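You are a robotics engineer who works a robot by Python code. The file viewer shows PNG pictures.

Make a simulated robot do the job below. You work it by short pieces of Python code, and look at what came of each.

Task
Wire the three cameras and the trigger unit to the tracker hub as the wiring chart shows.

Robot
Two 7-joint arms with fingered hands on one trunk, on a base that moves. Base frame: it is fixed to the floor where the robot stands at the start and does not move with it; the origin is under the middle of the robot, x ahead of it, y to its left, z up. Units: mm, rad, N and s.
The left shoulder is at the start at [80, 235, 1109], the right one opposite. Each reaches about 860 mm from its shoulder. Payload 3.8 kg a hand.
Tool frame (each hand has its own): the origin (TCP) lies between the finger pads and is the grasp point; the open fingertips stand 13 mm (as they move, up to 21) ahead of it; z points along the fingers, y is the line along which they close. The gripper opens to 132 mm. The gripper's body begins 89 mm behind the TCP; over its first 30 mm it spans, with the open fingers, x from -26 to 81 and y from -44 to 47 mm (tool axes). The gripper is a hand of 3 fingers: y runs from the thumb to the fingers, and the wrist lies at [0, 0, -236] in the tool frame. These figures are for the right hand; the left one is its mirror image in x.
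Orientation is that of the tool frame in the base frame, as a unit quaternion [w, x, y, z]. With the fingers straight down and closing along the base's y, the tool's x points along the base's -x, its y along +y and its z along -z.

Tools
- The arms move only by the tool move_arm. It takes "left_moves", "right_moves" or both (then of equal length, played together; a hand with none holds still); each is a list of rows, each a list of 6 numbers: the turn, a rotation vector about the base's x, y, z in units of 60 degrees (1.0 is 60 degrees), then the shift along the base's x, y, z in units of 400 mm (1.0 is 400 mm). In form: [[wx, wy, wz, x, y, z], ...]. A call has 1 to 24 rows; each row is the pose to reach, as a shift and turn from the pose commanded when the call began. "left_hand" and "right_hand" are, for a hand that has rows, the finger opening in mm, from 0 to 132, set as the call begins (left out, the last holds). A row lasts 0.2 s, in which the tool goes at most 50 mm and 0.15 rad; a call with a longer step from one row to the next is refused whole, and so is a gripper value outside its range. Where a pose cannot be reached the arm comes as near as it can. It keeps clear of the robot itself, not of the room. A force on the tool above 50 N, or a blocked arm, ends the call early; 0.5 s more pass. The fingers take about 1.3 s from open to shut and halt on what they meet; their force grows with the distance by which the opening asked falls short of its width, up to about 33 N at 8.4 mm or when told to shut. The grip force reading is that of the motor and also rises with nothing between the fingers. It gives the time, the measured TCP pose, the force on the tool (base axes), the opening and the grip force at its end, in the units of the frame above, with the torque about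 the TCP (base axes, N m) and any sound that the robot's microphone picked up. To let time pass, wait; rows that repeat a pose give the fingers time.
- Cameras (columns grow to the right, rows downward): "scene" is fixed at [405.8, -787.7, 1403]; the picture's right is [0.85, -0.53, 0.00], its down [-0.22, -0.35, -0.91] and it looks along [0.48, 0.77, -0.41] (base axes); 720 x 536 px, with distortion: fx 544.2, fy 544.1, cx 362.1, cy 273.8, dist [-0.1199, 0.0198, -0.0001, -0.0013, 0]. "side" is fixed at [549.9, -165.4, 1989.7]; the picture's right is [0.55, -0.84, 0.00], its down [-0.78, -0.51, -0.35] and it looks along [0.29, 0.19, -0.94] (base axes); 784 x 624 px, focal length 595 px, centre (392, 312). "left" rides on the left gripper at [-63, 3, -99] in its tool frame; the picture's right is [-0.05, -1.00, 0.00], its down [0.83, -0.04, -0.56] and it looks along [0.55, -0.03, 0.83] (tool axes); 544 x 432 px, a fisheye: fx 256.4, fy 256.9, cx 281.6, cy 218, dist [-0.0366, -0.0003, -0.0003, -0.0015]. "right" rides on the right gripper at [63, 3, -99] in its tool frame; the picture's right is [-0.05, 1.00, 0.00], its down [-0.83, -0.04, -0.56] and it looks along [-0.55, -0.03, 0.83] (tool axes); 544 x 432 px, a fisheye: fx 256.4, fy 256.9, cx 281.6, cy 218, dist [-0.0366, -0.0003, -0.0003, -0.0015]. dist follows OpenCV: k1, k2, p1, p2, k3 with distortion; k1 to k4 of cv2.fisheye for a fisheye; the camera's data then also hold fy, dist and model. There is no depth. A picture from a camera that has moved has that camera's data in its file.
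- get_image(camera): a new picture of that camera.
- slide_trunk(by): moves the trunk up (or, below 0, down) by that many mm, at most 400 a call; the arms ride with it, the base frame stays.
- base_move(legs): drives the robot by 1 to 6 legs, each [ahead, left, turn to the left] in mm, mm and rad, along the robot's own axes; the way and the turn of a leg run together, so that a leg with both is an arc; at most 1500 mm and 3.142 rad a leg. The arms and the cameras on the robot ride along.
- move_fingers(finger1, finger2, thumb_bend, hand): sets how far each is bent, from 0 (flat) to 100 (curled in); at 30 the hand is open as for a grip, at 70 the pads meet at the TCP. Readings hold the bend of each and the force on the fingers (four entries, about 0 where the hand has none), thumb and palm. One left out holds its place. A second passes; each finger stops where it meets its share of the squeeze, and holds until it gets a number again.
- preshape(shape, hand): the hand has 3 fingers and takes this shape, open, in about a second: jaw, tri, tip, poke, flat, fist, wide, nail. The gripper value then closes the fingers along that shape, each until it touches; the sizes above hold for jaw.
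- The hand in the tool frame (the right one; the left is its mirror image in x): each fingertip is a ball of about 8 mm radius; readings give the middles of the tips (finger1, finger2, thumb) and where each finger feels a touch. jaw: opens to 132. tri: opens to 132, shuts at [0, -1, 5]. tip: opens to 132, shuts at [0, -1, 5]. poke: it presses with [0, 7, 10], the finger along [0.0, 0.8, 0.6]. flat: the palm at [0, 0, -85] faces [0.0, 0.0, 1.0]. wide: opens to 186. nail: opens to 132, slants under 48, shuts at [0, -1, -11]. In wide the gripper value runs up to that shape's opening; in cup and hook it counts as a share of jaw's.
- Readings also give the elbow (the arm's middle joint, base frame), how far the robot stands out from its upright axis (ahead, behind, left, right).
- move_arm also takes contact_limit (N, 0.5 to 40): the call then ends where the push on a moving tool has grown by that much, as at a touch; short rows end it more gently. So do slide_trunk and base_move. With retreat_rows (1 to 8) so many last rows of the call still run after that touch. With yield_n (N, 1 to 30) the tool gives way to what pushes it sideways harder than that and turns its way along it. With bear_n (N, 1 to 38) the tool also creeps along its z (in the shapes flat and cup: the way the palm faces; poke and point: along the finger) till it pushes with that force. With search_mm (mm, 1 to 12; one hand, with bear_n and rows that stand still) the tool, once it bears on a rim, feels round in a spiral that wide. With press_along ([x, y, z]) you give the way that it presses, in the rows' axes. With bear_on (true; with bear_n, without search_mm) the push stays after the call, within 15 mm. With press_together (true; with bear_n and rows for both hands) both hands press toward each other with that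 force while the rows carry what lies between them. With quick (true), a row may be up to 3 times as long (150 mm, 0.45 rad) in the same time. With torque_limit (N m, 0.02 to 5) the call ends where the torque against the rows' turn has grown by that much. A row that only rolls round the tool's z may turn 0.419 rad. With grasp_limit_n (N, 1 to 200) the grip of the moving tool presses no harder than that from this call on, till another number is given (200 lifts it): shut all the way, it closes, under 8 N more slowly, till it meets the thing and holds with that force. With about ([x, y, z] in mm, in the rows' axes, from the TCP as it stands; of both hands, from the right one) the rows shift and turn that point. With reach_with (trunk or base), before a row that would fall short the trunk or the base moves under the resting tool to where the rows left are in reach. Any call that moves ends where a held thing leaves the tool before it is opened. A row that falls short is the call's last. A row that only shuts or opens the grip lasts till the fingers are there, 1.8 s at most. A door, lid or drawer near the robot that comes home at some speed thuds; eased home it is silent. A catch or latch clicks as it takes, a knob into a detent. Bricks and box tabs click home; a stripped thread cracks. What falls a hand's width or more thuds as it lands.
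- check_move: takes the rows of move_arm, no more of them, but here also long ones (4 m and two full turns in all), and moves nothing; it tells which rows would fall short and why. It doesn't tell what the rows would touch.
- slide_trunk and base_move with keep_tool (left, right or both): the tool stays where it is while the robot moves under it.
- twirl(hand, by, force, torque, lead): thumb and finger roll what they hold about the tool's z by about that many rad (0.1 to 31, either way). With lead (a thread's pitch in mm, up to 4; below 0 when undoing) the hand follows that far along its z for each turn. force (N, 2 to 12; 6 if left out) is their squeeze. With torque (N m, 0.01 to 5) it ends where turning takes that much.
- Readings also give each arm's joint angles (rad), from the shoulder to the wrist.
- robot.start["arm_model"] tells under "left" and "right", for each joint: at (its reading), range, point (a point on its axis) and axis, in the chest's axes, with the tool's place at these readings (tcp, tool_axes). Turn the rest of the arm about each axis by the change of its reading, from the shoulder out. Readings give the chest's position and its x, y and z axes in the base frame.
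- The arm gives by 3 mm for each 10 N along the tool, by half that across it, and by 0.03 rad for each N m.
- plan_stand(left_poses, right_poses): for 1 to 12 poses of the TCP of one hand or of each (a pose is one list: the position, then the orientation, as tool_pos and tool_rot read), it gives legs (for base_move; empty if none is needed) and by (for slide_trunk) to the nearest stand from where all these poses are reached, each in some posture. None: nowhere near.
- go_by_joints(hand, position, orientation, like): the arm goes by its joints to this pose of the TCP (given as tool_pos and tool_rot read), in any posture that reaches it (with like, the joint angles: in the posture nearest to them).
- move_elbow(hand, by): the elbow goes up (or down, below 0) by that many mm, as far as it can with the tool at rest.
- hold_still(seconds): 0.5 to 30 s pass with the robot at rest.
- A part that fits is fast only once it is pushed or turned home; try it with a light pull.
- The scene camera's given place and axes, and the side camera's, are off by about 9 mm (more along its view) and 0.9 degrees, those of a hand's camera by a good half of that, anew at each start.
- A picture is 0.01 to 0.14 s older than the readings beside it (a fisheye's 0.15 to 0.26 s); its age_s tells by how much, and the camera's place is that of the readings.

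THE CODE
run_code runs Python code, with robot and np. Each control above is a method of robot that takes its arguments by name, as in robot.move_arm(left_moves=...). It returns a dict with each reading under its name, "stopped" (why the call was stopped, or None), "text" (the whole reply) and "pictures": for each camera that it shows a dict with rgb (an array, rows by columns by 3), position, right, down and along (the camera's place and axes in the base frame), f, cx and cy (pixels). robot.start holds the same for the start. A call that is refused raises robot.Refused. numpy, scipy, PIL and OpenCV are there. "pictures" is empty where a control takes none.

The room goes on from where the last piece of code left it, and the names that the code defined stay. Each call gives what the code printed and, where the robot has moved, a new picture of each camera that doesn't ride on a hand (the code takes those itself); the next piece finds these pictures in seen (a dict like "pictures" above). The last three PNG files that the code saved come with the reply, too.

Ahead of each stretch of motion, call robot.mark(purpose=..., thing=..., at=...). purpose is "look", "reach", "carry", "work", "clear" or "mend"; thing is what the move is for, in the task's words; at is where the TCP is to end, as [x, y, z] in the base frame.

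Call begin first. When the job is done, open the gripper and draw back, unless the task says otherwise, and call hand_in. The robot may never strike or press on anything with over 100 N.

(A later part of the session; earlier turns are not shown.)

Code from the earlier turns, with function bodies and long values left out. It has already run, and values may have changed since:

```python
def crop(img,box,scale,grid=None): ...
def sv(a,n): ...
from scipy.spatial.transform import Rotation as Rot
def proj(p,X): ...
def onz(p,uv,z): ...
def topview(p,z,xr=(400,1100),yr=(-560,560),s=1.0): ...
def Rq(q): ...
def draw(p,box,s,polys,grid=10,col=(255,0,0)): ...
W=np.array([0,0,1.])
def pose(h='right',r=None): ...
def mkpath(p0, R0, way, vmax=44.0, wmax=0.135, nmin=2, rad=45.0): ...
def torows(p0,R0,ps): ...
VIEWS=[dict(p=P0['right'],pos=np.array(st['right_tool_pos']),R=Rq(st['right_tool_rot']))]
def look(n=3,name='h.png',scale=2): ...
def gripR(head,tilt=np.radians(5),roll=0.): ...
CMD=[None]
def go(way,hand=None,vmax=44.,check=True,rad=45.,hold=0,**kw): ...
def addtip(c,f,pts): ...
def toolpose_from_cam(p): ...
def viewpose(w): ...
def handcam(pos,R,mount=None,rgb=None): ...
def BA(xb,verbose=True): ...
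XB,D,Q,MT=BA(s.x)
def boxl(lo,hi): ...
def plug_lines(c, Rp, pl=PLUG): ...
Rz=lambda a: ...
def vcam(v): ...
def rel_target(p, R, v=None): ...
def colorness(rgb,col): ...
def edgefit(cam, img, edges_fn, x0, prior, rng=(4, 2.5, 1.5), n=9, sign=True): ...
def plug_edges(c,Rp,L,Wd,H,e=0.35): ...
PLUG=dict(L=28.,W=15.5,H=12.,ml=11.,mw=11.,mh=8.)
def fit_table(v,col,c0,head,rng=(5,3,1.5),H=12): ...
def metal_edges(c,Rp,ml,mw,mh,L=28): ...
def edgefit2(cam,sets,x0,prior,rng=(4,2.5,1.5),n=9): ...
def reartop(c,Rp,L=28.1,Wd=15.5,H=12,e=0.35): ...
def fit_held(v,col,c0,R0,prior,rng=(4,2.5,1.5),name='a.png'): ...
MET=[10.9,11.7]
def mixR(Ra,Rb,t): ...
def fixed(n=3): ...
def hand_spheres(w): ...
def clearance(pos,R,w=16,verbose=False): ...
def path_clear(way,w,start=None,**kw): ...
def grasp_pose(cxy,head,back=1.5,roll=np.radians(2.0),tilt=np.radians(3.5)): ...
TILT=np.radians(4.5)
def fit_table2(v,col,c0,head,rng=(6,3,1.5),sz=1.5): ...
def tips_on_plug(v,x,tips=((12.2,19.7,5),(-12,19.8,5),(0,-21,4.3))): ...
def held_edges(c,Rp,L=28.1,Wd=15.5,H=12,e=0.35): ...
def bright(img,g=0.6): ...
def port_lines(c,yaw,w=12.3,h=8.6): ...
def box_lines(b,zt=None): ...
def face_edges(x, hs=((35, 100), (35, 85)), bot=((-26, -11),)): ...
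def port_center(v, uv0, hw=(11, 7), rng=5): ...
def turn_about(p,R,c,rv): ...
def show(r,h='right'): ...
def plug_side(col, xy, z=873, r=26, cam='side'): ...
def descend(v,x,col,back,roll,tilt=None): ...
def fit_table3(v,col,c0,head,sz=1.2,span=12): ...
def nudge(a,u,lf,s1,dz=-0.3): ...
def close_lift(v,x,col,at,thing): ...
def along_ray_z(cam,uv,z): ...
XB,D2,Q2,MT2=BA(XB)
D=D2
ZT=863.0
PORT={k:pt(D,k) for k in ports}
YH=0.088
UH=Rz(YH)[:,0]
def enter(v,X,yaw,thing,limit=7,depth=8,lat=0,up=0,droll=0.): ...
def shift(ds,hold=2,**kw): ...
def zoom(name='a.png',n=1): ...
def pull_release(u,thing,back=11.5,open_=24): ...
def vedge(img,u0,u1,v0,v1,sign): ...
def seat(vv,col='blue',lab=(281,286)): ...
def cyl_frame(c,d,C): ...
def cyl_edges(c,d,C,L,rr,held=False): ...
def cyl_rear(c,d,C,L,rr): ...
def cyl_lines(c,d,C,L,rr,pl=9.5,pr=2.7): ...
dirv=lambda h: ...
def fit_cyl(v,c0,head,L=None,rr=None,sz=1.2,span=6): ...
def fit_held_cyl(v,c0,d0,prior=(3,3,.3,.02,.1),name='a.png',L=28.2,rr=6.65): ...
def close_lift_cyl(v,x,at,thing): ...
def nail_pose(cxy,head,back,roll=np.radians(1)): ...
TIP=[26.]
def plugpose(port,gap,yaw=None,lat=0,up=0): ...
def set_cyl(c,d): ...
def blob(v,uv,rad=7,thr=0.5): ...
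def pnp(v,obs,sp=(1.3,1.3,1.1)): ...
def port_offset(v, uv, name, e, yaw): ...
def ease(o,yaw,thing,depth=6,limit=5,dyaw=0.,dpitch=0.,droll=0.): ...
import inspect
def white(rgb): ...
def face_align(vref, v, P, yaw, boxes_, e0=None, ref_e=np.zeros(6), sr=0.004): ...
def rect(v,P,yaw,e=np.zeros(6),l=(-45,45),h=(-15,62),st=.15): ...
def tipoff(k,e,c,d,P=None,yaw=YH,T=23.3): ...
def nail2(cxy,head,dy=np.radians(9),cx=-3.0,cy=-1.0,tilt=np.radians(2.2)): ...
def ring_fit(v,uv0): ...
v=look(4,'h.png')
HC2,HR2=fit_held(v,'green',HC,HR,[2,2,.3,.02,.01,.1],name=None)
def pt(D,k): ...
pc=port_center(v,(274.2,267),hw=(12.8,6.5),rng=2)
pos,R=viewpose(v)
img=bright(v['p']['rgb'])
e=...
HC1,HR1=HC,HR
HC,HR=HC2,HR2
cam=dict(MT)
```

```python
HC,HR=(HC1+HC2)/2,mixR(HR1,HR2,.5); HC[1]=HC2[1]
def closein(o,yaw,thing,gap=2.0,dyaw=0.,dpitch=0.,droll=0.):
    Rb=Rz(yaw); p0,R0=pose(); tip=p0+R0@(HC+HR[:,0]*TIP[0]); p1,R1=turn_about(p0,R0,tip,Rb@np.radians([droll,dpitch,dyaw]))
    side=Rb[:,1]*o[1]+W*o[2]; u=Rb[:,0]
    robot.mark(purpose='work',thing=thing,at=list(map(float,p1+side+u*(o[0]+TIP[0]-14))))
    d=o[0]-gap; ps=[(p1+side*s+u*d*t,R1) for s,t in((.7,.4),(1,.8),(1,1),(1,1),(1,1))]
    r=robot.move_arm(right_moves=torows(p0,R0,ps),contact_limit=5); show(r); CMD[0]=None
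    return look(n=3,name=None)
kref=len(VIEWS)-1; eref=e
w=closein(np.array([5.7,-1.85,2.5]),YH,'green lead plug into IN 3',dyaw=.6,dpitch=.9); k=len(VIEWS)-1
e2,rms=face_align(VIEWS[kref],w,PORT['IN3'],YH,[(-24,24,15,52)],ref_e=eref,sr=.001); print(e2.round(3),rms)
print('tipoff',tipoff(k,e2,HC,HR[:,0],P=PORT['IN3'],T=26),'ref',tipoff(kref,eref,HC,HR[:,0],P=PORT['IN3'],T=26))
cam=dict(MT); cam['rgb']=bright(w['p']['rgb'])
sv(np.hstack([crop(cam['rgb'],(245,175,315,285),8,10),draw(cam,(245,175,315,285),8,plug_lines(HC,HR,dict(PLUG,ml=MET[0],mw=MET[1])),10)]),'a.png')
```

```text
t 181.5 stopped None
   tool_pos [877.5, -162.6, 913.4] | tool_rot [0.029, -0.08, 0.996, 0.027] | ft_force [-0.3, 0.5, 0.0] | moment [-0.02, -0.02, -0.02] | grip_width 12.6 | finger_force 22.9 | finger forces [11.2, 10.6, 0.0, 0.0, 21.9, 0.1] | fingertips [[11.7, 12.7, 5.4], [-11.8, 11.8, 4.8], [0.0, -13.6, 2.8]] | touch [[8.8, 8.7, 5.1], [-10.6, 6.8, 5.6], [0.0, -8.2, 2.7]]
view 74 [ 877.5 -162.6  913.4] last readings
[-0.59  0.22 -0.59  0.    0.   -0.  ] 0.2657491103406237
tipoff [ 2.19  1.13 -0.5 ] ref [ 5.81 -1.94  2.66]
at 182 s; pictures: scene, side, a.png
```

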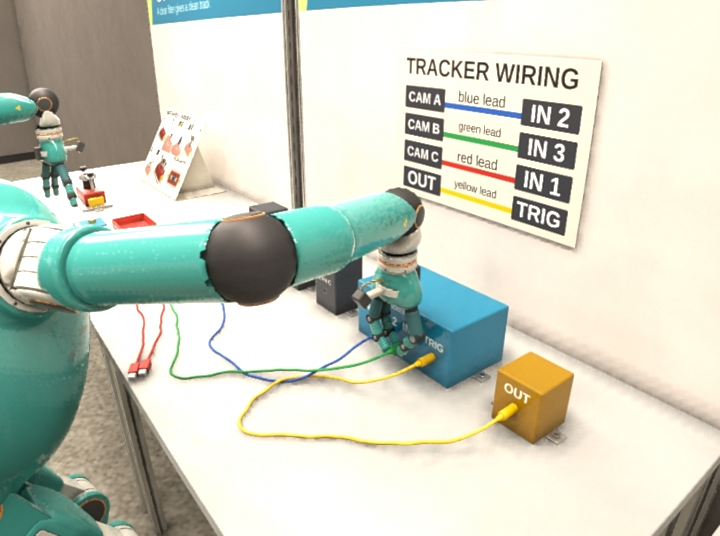

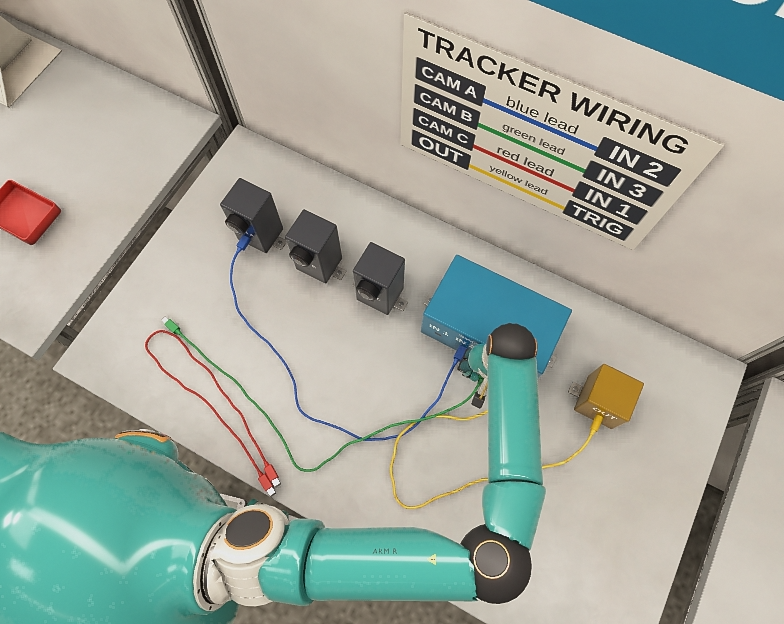

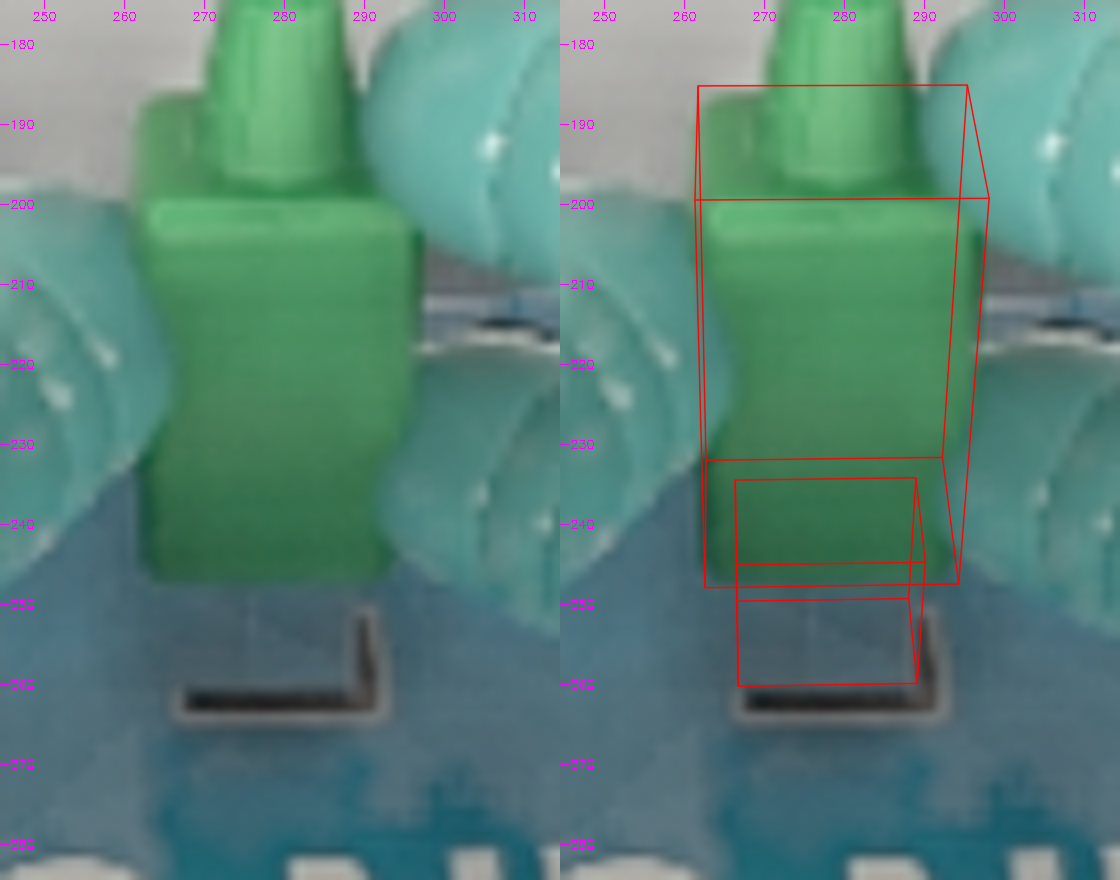

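```python
r,w=ease(np.array([2.2,0.9,-0.35]),YH,'green lead plug into IN 3',depth=7,limit=6)
w=look(3,None); k=len(VIEWS)-1
e2,rms=face_align(VIEWS[kref],w,PORT['IN3'],YH,[(-24,24,15,52)],ref_e=eref,sr=.002); print(e2.round(3),rms)
print('tipoff',tipoff(k,e2,HC,HR[:,0],P=PORT['IN3'],T=26))
sv(crop(bright(w['p']['rgb']),(245,175,315,285),8,10),'a.png')
```

```text
t 183.6 stopped stopped in row 8 (right hand): the force on the tool changed by as much as was asked; the commanded pose now lies on the row's line, as far along as the tool got
   tool_pos [883.1, -160.6, 912.7] | tool_rot [0.026, -0.081, 0.996, 0.03] | ft_force [-2.0, 0.0, 0.6] | moment [0.03, -0.01, 0.02] | grip_width 11.5 | finger_force 33.3 | finger forces [16.6, 17.2, 0.0, 0.0, 30.2, 0.0] | fingertips [[11.2, 12.5, 4.3], [-11.2, 12.9, 5.0], [0.5, -12.0, 3.2]] | touch [[8.1, 10.1, 8.4], [-10.3, 8.1, 5.3], [-1.4, -7.0, 2.7]]
   stopped in row 8 (right hand): the force on the tool changed by as much as was asked; the commanded pose now lies on the row's line, as far along as the tool got
view 75 [ 883.1 -160.6  912.7] last readings
advanced (readings) [ 5.8  1.5 -0.7]
view 76 [ 883.1 -160.6  912.7] last readings
[-0.85  0.17 -0.75  0.    0.   -0.  ] 0.2373110367993211
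tipoff [-2.26 -0.94  0.35]
at 184 s; pictures: scene, side, a.png
```

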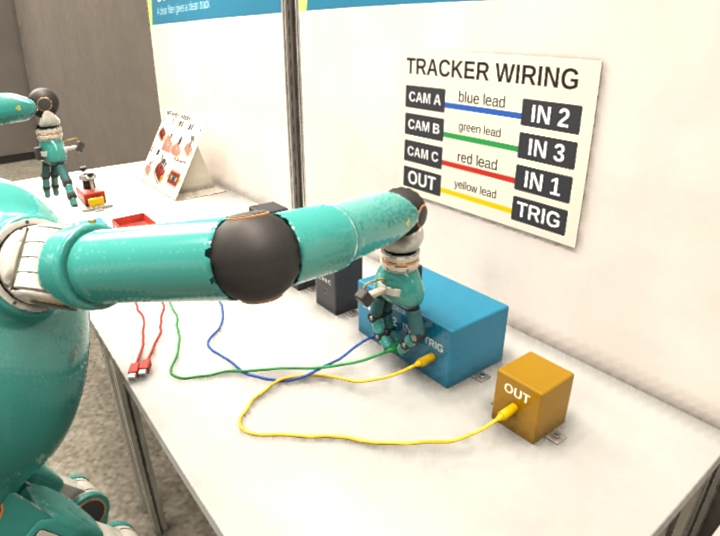

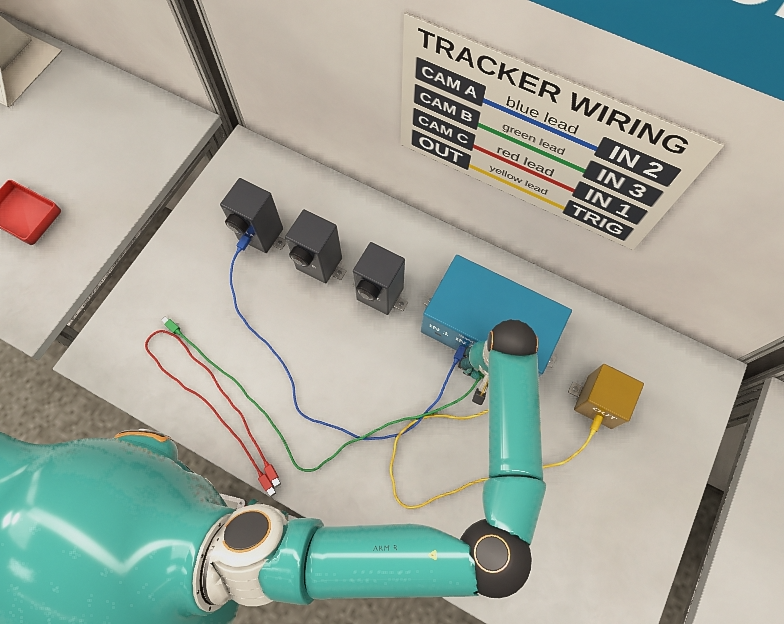

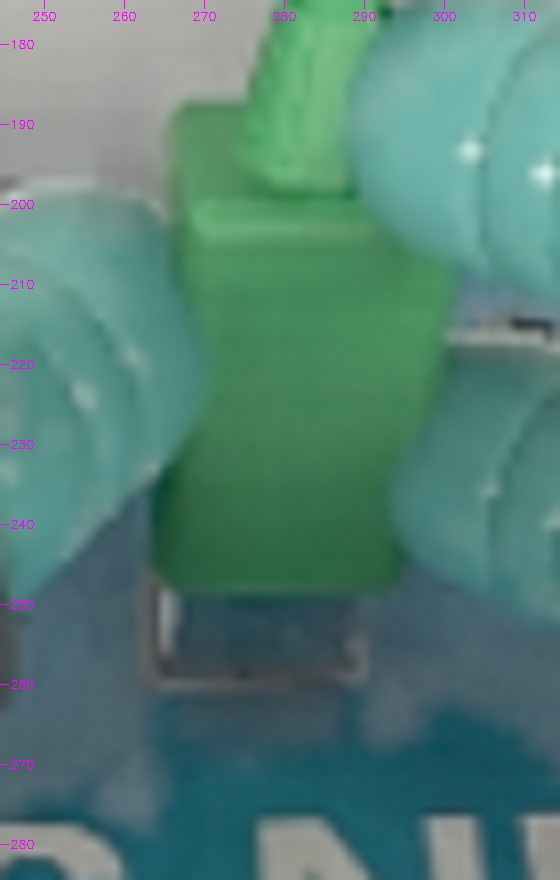

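```python
HC3,HR3=fit_held(w,'green',HC+np.array([-.5,1.3,0]),HR@Rz(np.radians(-4)),[2,2,.4,.03,.03,.1],name='a.png')
pos,R=viewpose(w); print('plug yaw,pitch,roll',np.degrees(Rot.from_matrix(Rz(YH).T@R@HR3).as_euler('ZYX')))
print('tipoff',tipoff(k,e2,HC3,HR3[:,0],P=PORT['IN3'],T=26))
sv(crop(w['p']['rgb'],(180,100,400,320),4,20),'b.png')
```

```text
held: shift [0.57 0.01 0.09] roll,pitch,yaw deg [-1.31  0.23 -0.58] rms 0.7 c [-4.74 -0.02  5.89]
plug yaw,pitch,roll [-4.38  0.58 -1.16]
tipoff [-3.15 -0.16  0.28]
at 184 s; pictures: a.png, b.png
```

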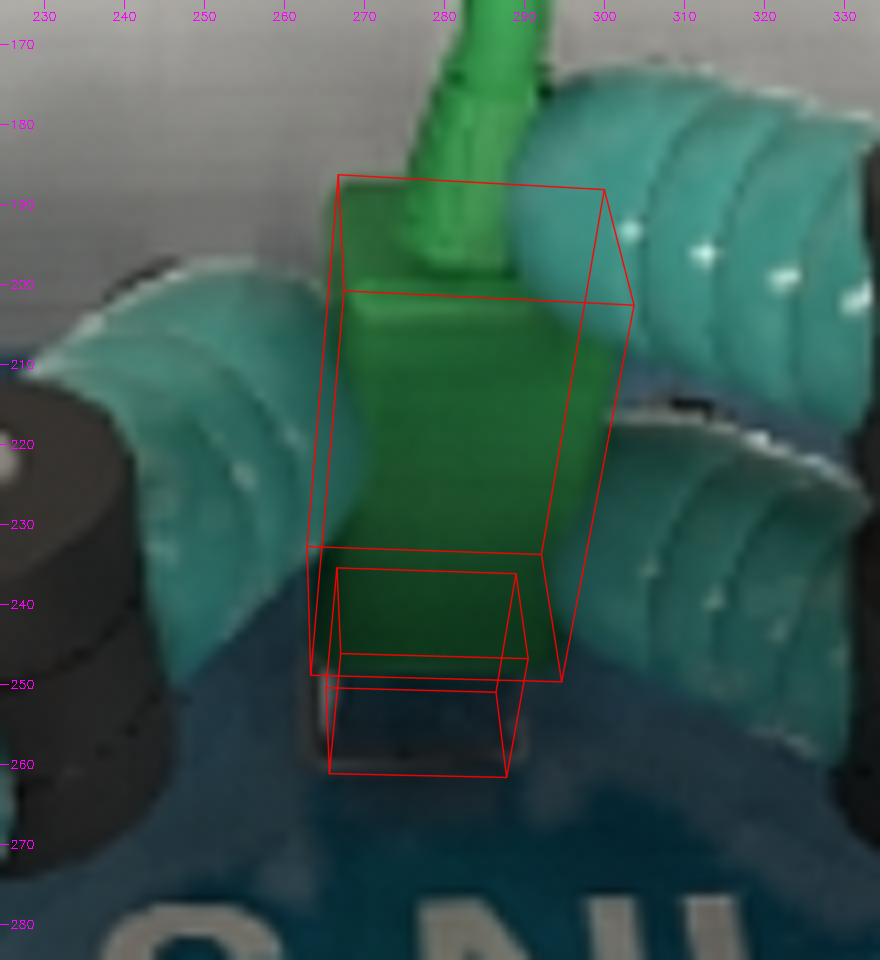

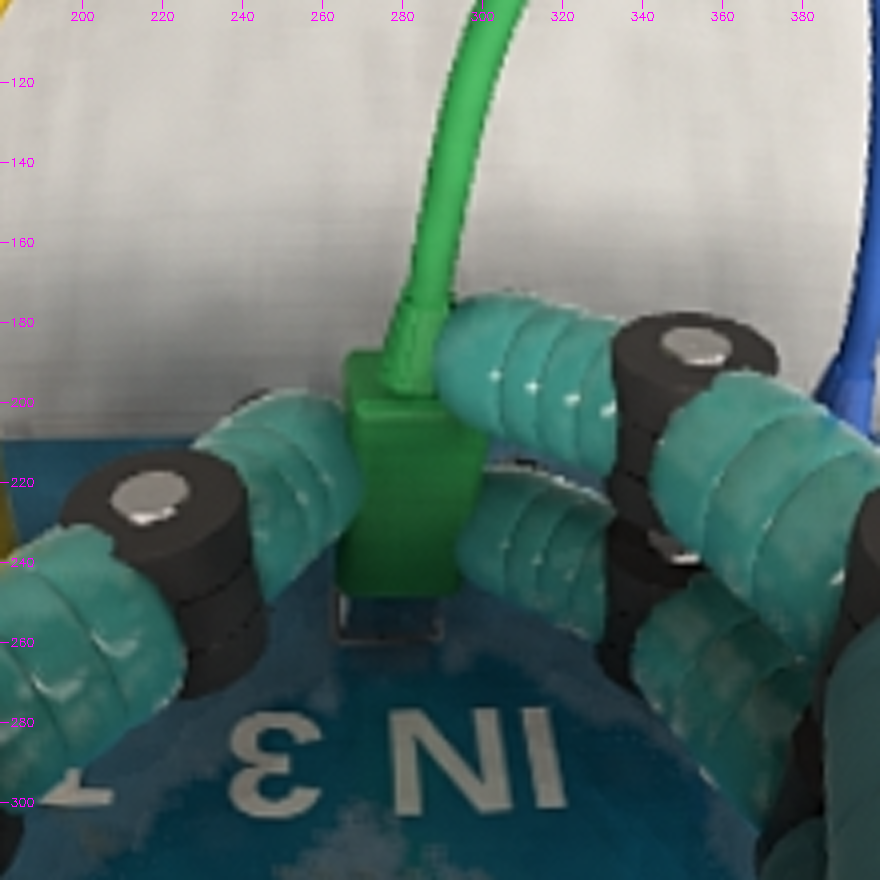

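```python
HC,HR=HC3,HR3
Rb=Rz(YH); p0,R0=pose(); tip=p0+R0@(HC+HR[:,0]*24.5)
ps=[]
for t in (.35,.7,1): ps.append(turn_about(p0,R0,tip,Rb@np.radians([2.7*t,-.3*t,4*t])))
p1,R1=ps[-1]; ps+=[(p1+UH*d,R1) for d in (1.5,3,4.5,6,7.5,9,9)]
r=robot.move_arm(right_moves=torows(p0,R0,ps),contact_limit=11); show(r); CMD[0]=None
w=look(3,None); k=len(VIEWS)-1
e2,rms=face_align(VIEWS[kref],w,PORT['IN3'],YH,[(-24,24,15,52)],ref_e=eref,sr=.002); print(e2.round(3),rms)
HC3,HR3=fit_held(w,'green',HC,HR,[2,2,.4,.03,.03,.1],name=None)
pos,R=viewpose(w); print('plug yaw,pitch,roll',np.degrees(Rot.from_matrix(Rz(YH).T@R@HR3).as_euler('ZYX')))
print('tipoff',tipoff(k,e2,HC3,HR3[:,0],P=PORT['IN3'],T=26))
sv(crop(bright(w['p']['rgb']),(235,165,325,285),8,10),'a.png')
```

```text
t 186.2 stopped stopped in row 10 (right hand): the force on the tool changed by as much as was asked; the commanded pose now lies on the row's line, as far along as the tool got
   tool_pos [886.2, -163.8, 910.6] | tool_rot [0.023, -0.117, 0.991, 0.054] | ft_force [-3.5, -0.1, 2.1] | moment [0.05, -0.01, 0.06] | grip_width 11.1 | finger_force 33.1 | finger forces [17.8, 17.3, 0.0, 0.1, 30.0, 0.0] | fingertips [[11.8, 12.0, 4.4], [-11.2, 12.9, 5.0], [0.0, -12.2, 1.8]] | touch [[8.3, 10.3, 7.5], [-11.7, 8.3, 4.8], [-0.8, -5.4, 2.8]]
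   stopped in row 10 (right hand): the force on the tool changed by as much as was asked; the commanded pose now lies on the row's line, as far along as the tool got
view 77 [ 886.2 -163.8  910.6] last readings
[-0.85  0.34 -0.36 -0.    0.    0.  ] 0.5525976697418764
held: shift [-0.55  0.44  0.72] roll,pitch,yaw deg [-0.16  0.25  0.79] rms 0.79 c [-4.32  0.54  5.18]
plug yaw,pitch,roll [0.69 1.16 1.36]
tipoff [-5.73 -0.81  0.15]
at 187 s; pictures: scene, side, a.png
```

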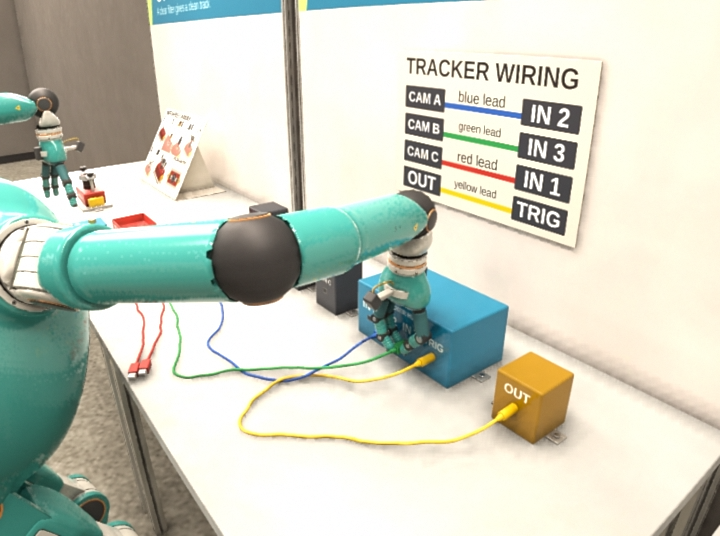

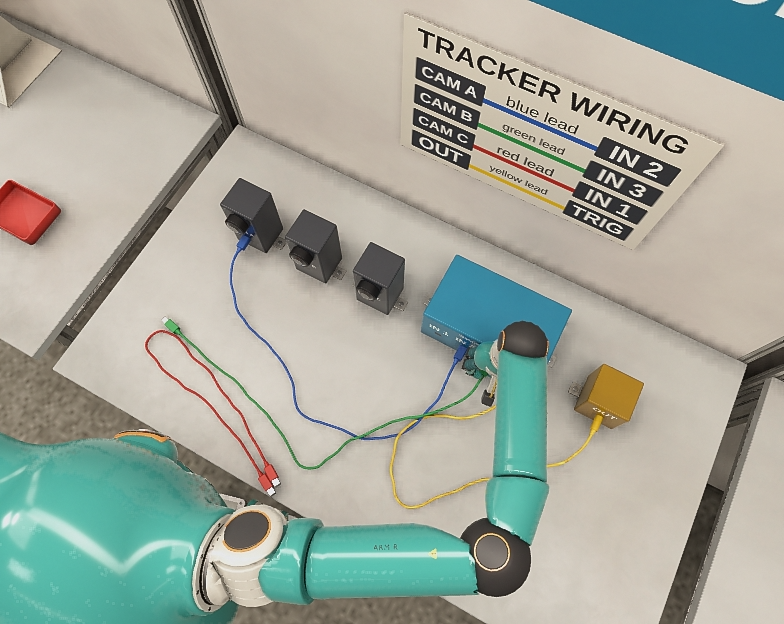

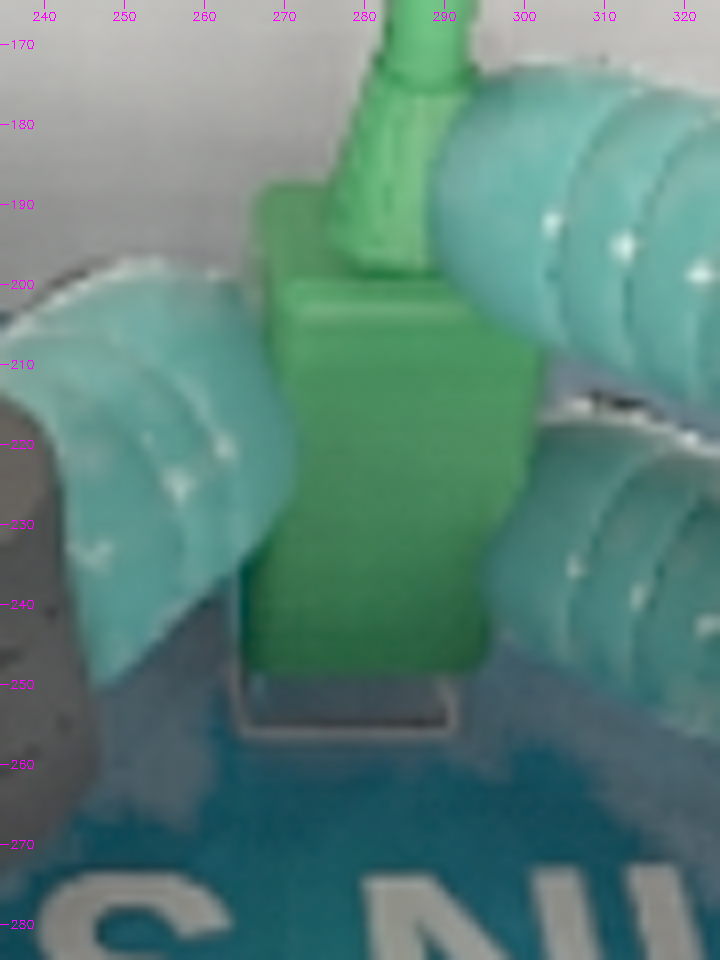

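```python
r=shift([UH*d+W*0.4 for d in np.arange(1.5,16.6,1.5)],hold=2,contact_limit=20)
w=look(3,'h.png'); k=len(VIEWS)-1
e2,rms=face_align(VIEWS[kref],w,PORT['IN3'],YH,[(-20,20,15,52)],ref_e=eref,sr=.002); print(e2.round(3),rms)
HC3,HR3=fit_held(w,'green',HC,HR,[2,2,.4,.03,.03,.1],name=None)
print('tipoff',tipoff(k,e2,HC3,HR3[:,0],P=PORT['IN3'],T=26))
sv(crop(bright(w['p']['rgb']),(235,165,325,285),8,10),'a.png')
```

```text
t 189.9 stopped stopped in row 12 (right hand): the force on the tool changed by as much as was asked; the commanded pose now lies on the row's line, as far along as the tool got
   tool_pos [890.1, -163.3, 911.3] | tool_rot [0.012, -0.121, 0.991, 0.054] | ft_force [-8.3, 0.5, 4.5] | moment [0.07, 0.0, 0.06] | grip_width 11.5 | finger_force 32.8 | finger forces [20.3, 18.8, 0.0, 0.0, 30.8, 0.0] | fingertips [[11.8, 12.0, 4.4], [-11.2, 12.9, 5.0], [0.1, -10.8, 2.3]] | touch [[8.1, 9.5, 7.5], [-11.1, 9.1, 4.6], [-1.3, -5.7, 3.3]]
   heard: snap | stopped in row 12 (right hand): the force on the tool changed by as much as was asked; the commanded pose now lies on the row's line, as far along as the tool got
view 78 [ 890.1 -163.3  911.3] last readings
[-1.03  0.4   0.57 -0.    0.    0.  ] 0.6210682912881714
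held: shift [ 1.73  0.21 -2.37] roll,pitch,yaw deg [-16.56 -15.8  -11.54] rms 0.71 c [-6.32 -0.25  8.37]
tipoff [-12.25   4.06  -3.79]
at 190 s; pictures: scene, side, h.png, a.png
```

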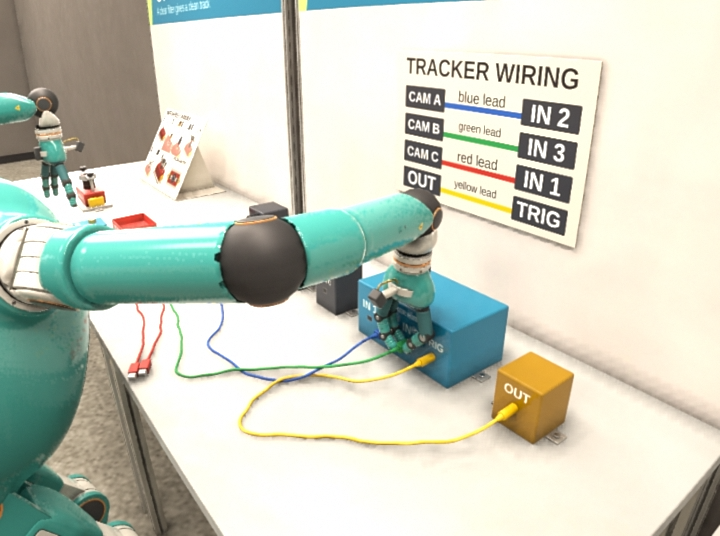

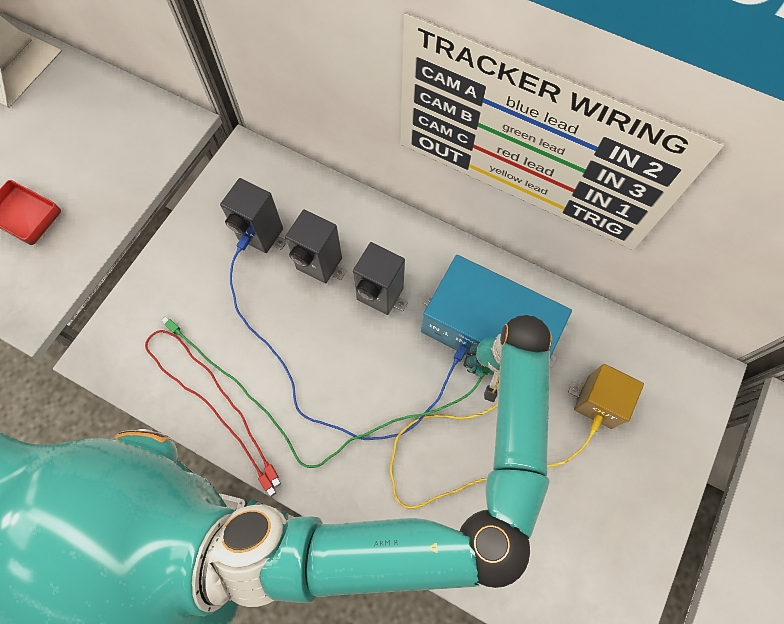

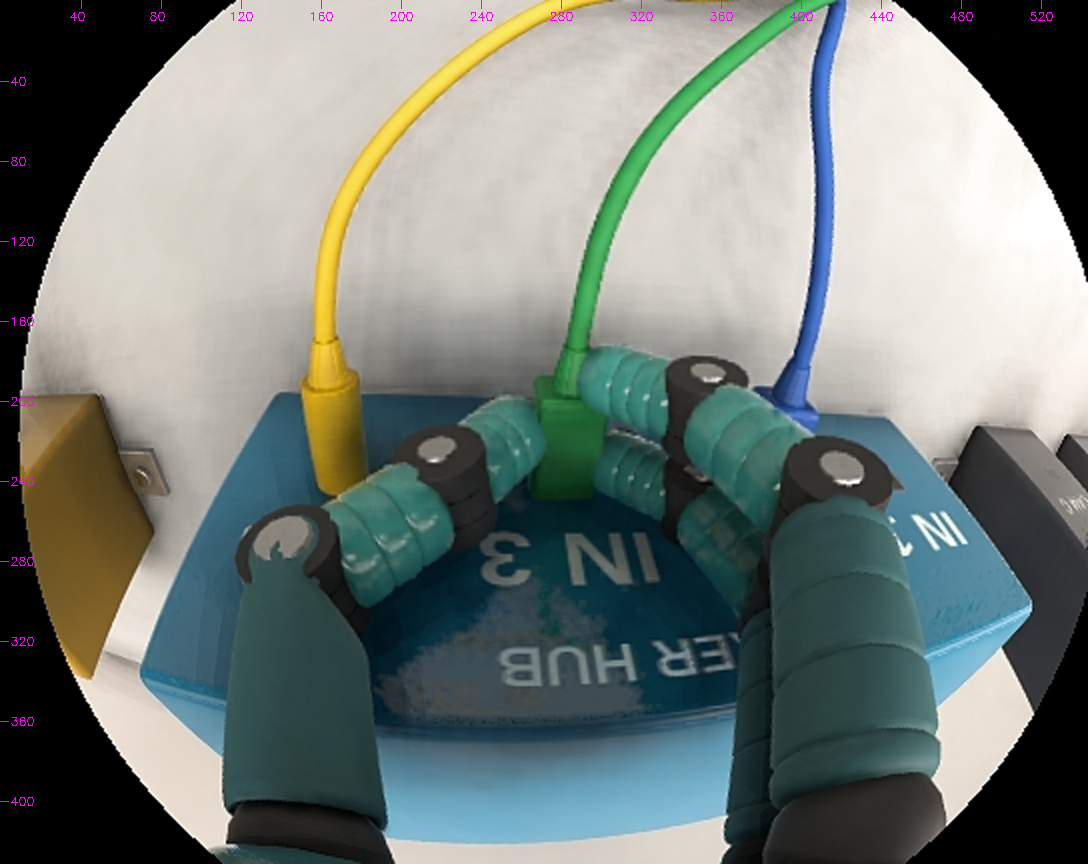

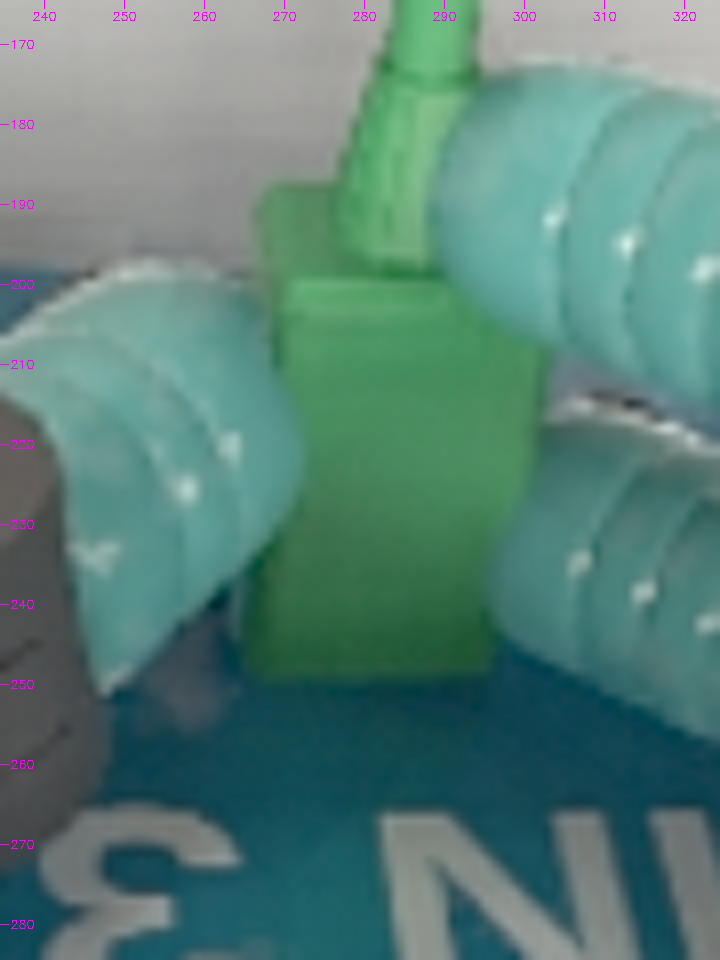

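```python
print('tipoff',tipoff(k,e2,HC,HR[:,0],P=PORT['IN3'],T=26))
fixed(5)
G1=plug_side('green',onz(Q['side'],(172,326),ZT+10)[:2],z=ZT+10); print(G1)
sv(topview(Q['side'],ZT+6,xr=(540,700),yr=(320,480),s=6),'a.png')
sv(topview(Q['side'],ZT+6,xr=(450,610),yr=(0,160),s=6),'b.png')
```

```text
tipoff [-11.78   0.1    1.4 ]
(array([632.22, 402.7 ]), np.float64(1.444252638566754), array([14.41, 33.32]))
at 190 s; pictures: a.png, b.png
```

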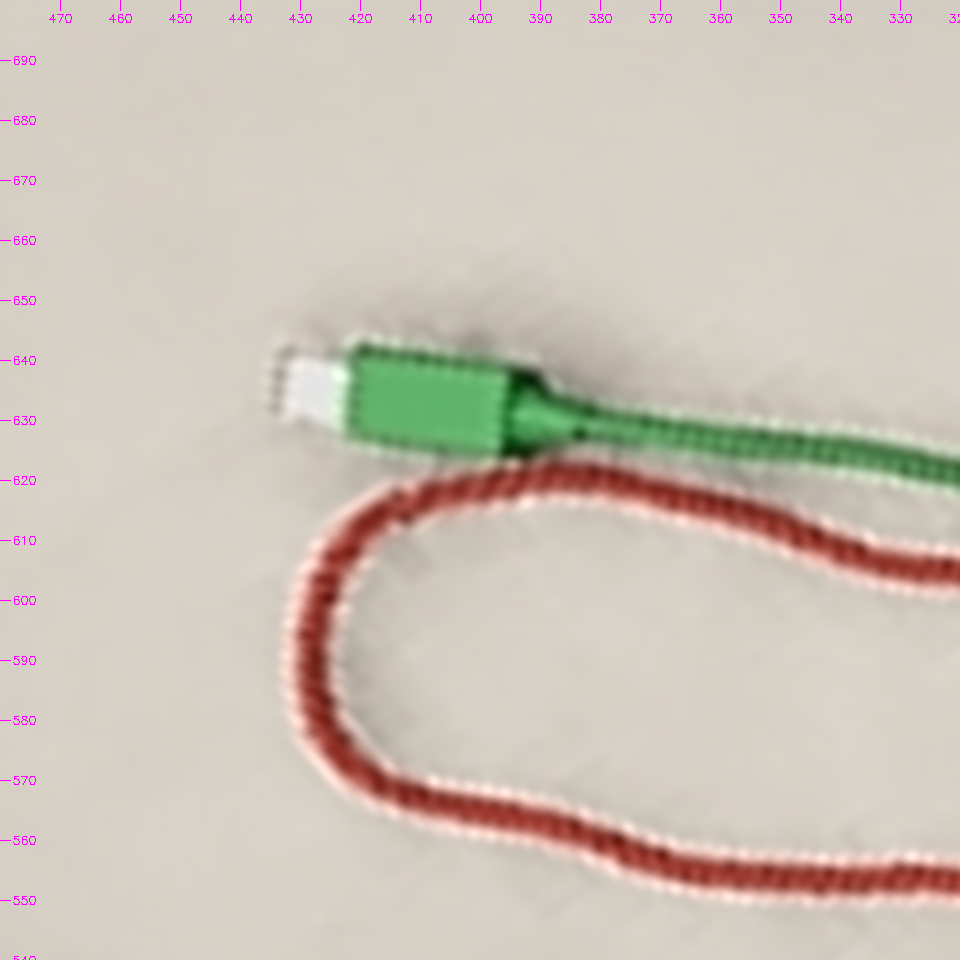

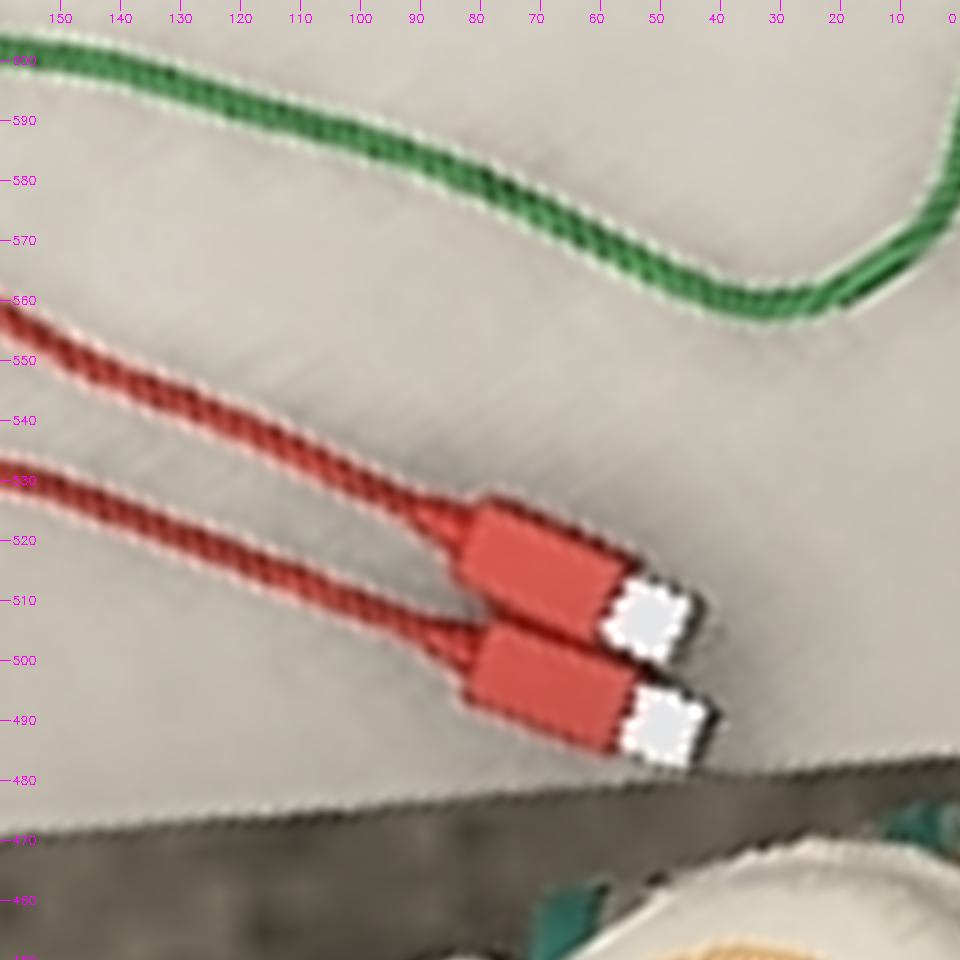

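```python
g1=np.array([638,407.5]); hd=1.44
pg,Rg=grasp_pose(g1,hd,0.5,tilt=TILT,roll=np.radians(1))
p0,R0=pose()
way=[(p0-UH*20+W*22,R0),(np.array([790,-110,960.]),mixR(R0,Rg,.15)),(np.array([655,350,935.]),mixR(R0,Rg,.95)),(pg+W*22,Rg)]
ps=mkpath(p0,R0,way,vmax=49); print(len(ps)); c=robot.check_move(right_moves=torows(p0,R0,ps+[(pg,Rg)]))['text']; print(c)
assert 'every row is in reach' in c
robot.mark(purpose='clear',thing='green lead plug in IN 3',at=(p0-UH*23+W*22).round(1).tolist())
r=shift([-UH*1.7+W*.5,-UH*3.3+W*1],hold=0)
r=robot.move_arm(right_moves=[[0]*6]*2,right_hand=24); show(r); CMD[0]=None
i2=robot.get_image(camera='right')['pictures']['right']; sv(crop(bright(i2['rgb']),(220,165,340,290),7,10),'b.png')
p0,R0=pose(); way[0]=(p0-UH*20+W*22,R0)
robot.mark(purpose='reach',thing='green lead plug for CAM B',at=pg.round(1).tolist())
r=go(way,vmax=49,hold=3)
v=look(3,'h.png')
x,e=fit_table3(v,'green',g1,hd); print(x,e)
cc=vcam(v); sv(draw(cc,(220,120,350,270),6,plug_lines(np.r_[x[:2],ZT+6+x[3]],Rz(x[2]),dict(PLUG,ml=MET[0],mw=MET[1])),10),'a.png')
```

```text
16
every row is in reach
right fingertips at the last pose, as now bent (base frame): [[628.0, 397.0, 869.0], [630.0, 421.0, 871.0], [652.0, 406.0, 872.0]]
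t 190.5 stopped None
   tool_pos [889.9, -163.3, 911.5] | tool_rot [0.014, -0.12, 0.991, 0.054] | ft_force [-0.1, 1.7, 2.5] | moment [0.06, 0.01, 0.0] | grip_width 11.5 | finger_force 33.1 | finger forces [18.0, 18.9, 0.1, 0.1, 30.2, 0.0] | fingertips [[11.8, 12.0, 4.4], [-12.0, 13.0, 6.7], [0.1, -10.8, 2.3]] | touch [[7.8, 10.0, 8.1], [-10.8, 9.1, 4.8], [-0.6, -5.4, 3.1]]
t 191.7 stopped None
   tool_pos [891.0, -163.9, 910.3] | tool_rot [0.014, -0.119, 0.991, 0.052] | ft_force [0.0, -0.4, -0.3] | moment [-0.02, 0.0, 0.0] | grip_width 24.4 | finger_force 0.1 | finger forces [0.1, 0.1, 0.0, 0.1, 0.0, 0.0] | fingertips [[12.2, 19.8, 5.7], [-12.0, 20.6, 5.7], [-0.5, -21.2, 4.5]] | touch None
t 195.6 stopped None
   tool_pos [636.8, 407.3, 898.7] | tool_rot [0.022, -0.66, 0.75, 0.032] | ft_force [-0.3, 0.4, 0.5] | moment [0.03, -0.02, 0.0] | grip_width 24.4 | finger_force 0.0 | finger forces [0.0, 0.1, 0.0, 0.0, 0.0, 0.0] | fingertips [[12.2, 19.8, 5.7], [-12.0, 20.6, 5.7], [-0.5, -21.2, 4.5]] | touch None
view 79 [636.8 407.3 898.7] last readings
[637.73 407.9    1.45   0.27] 0.30217973084651484
at 196 s; pictures: scene, side, b.png, h.png, a.png
```

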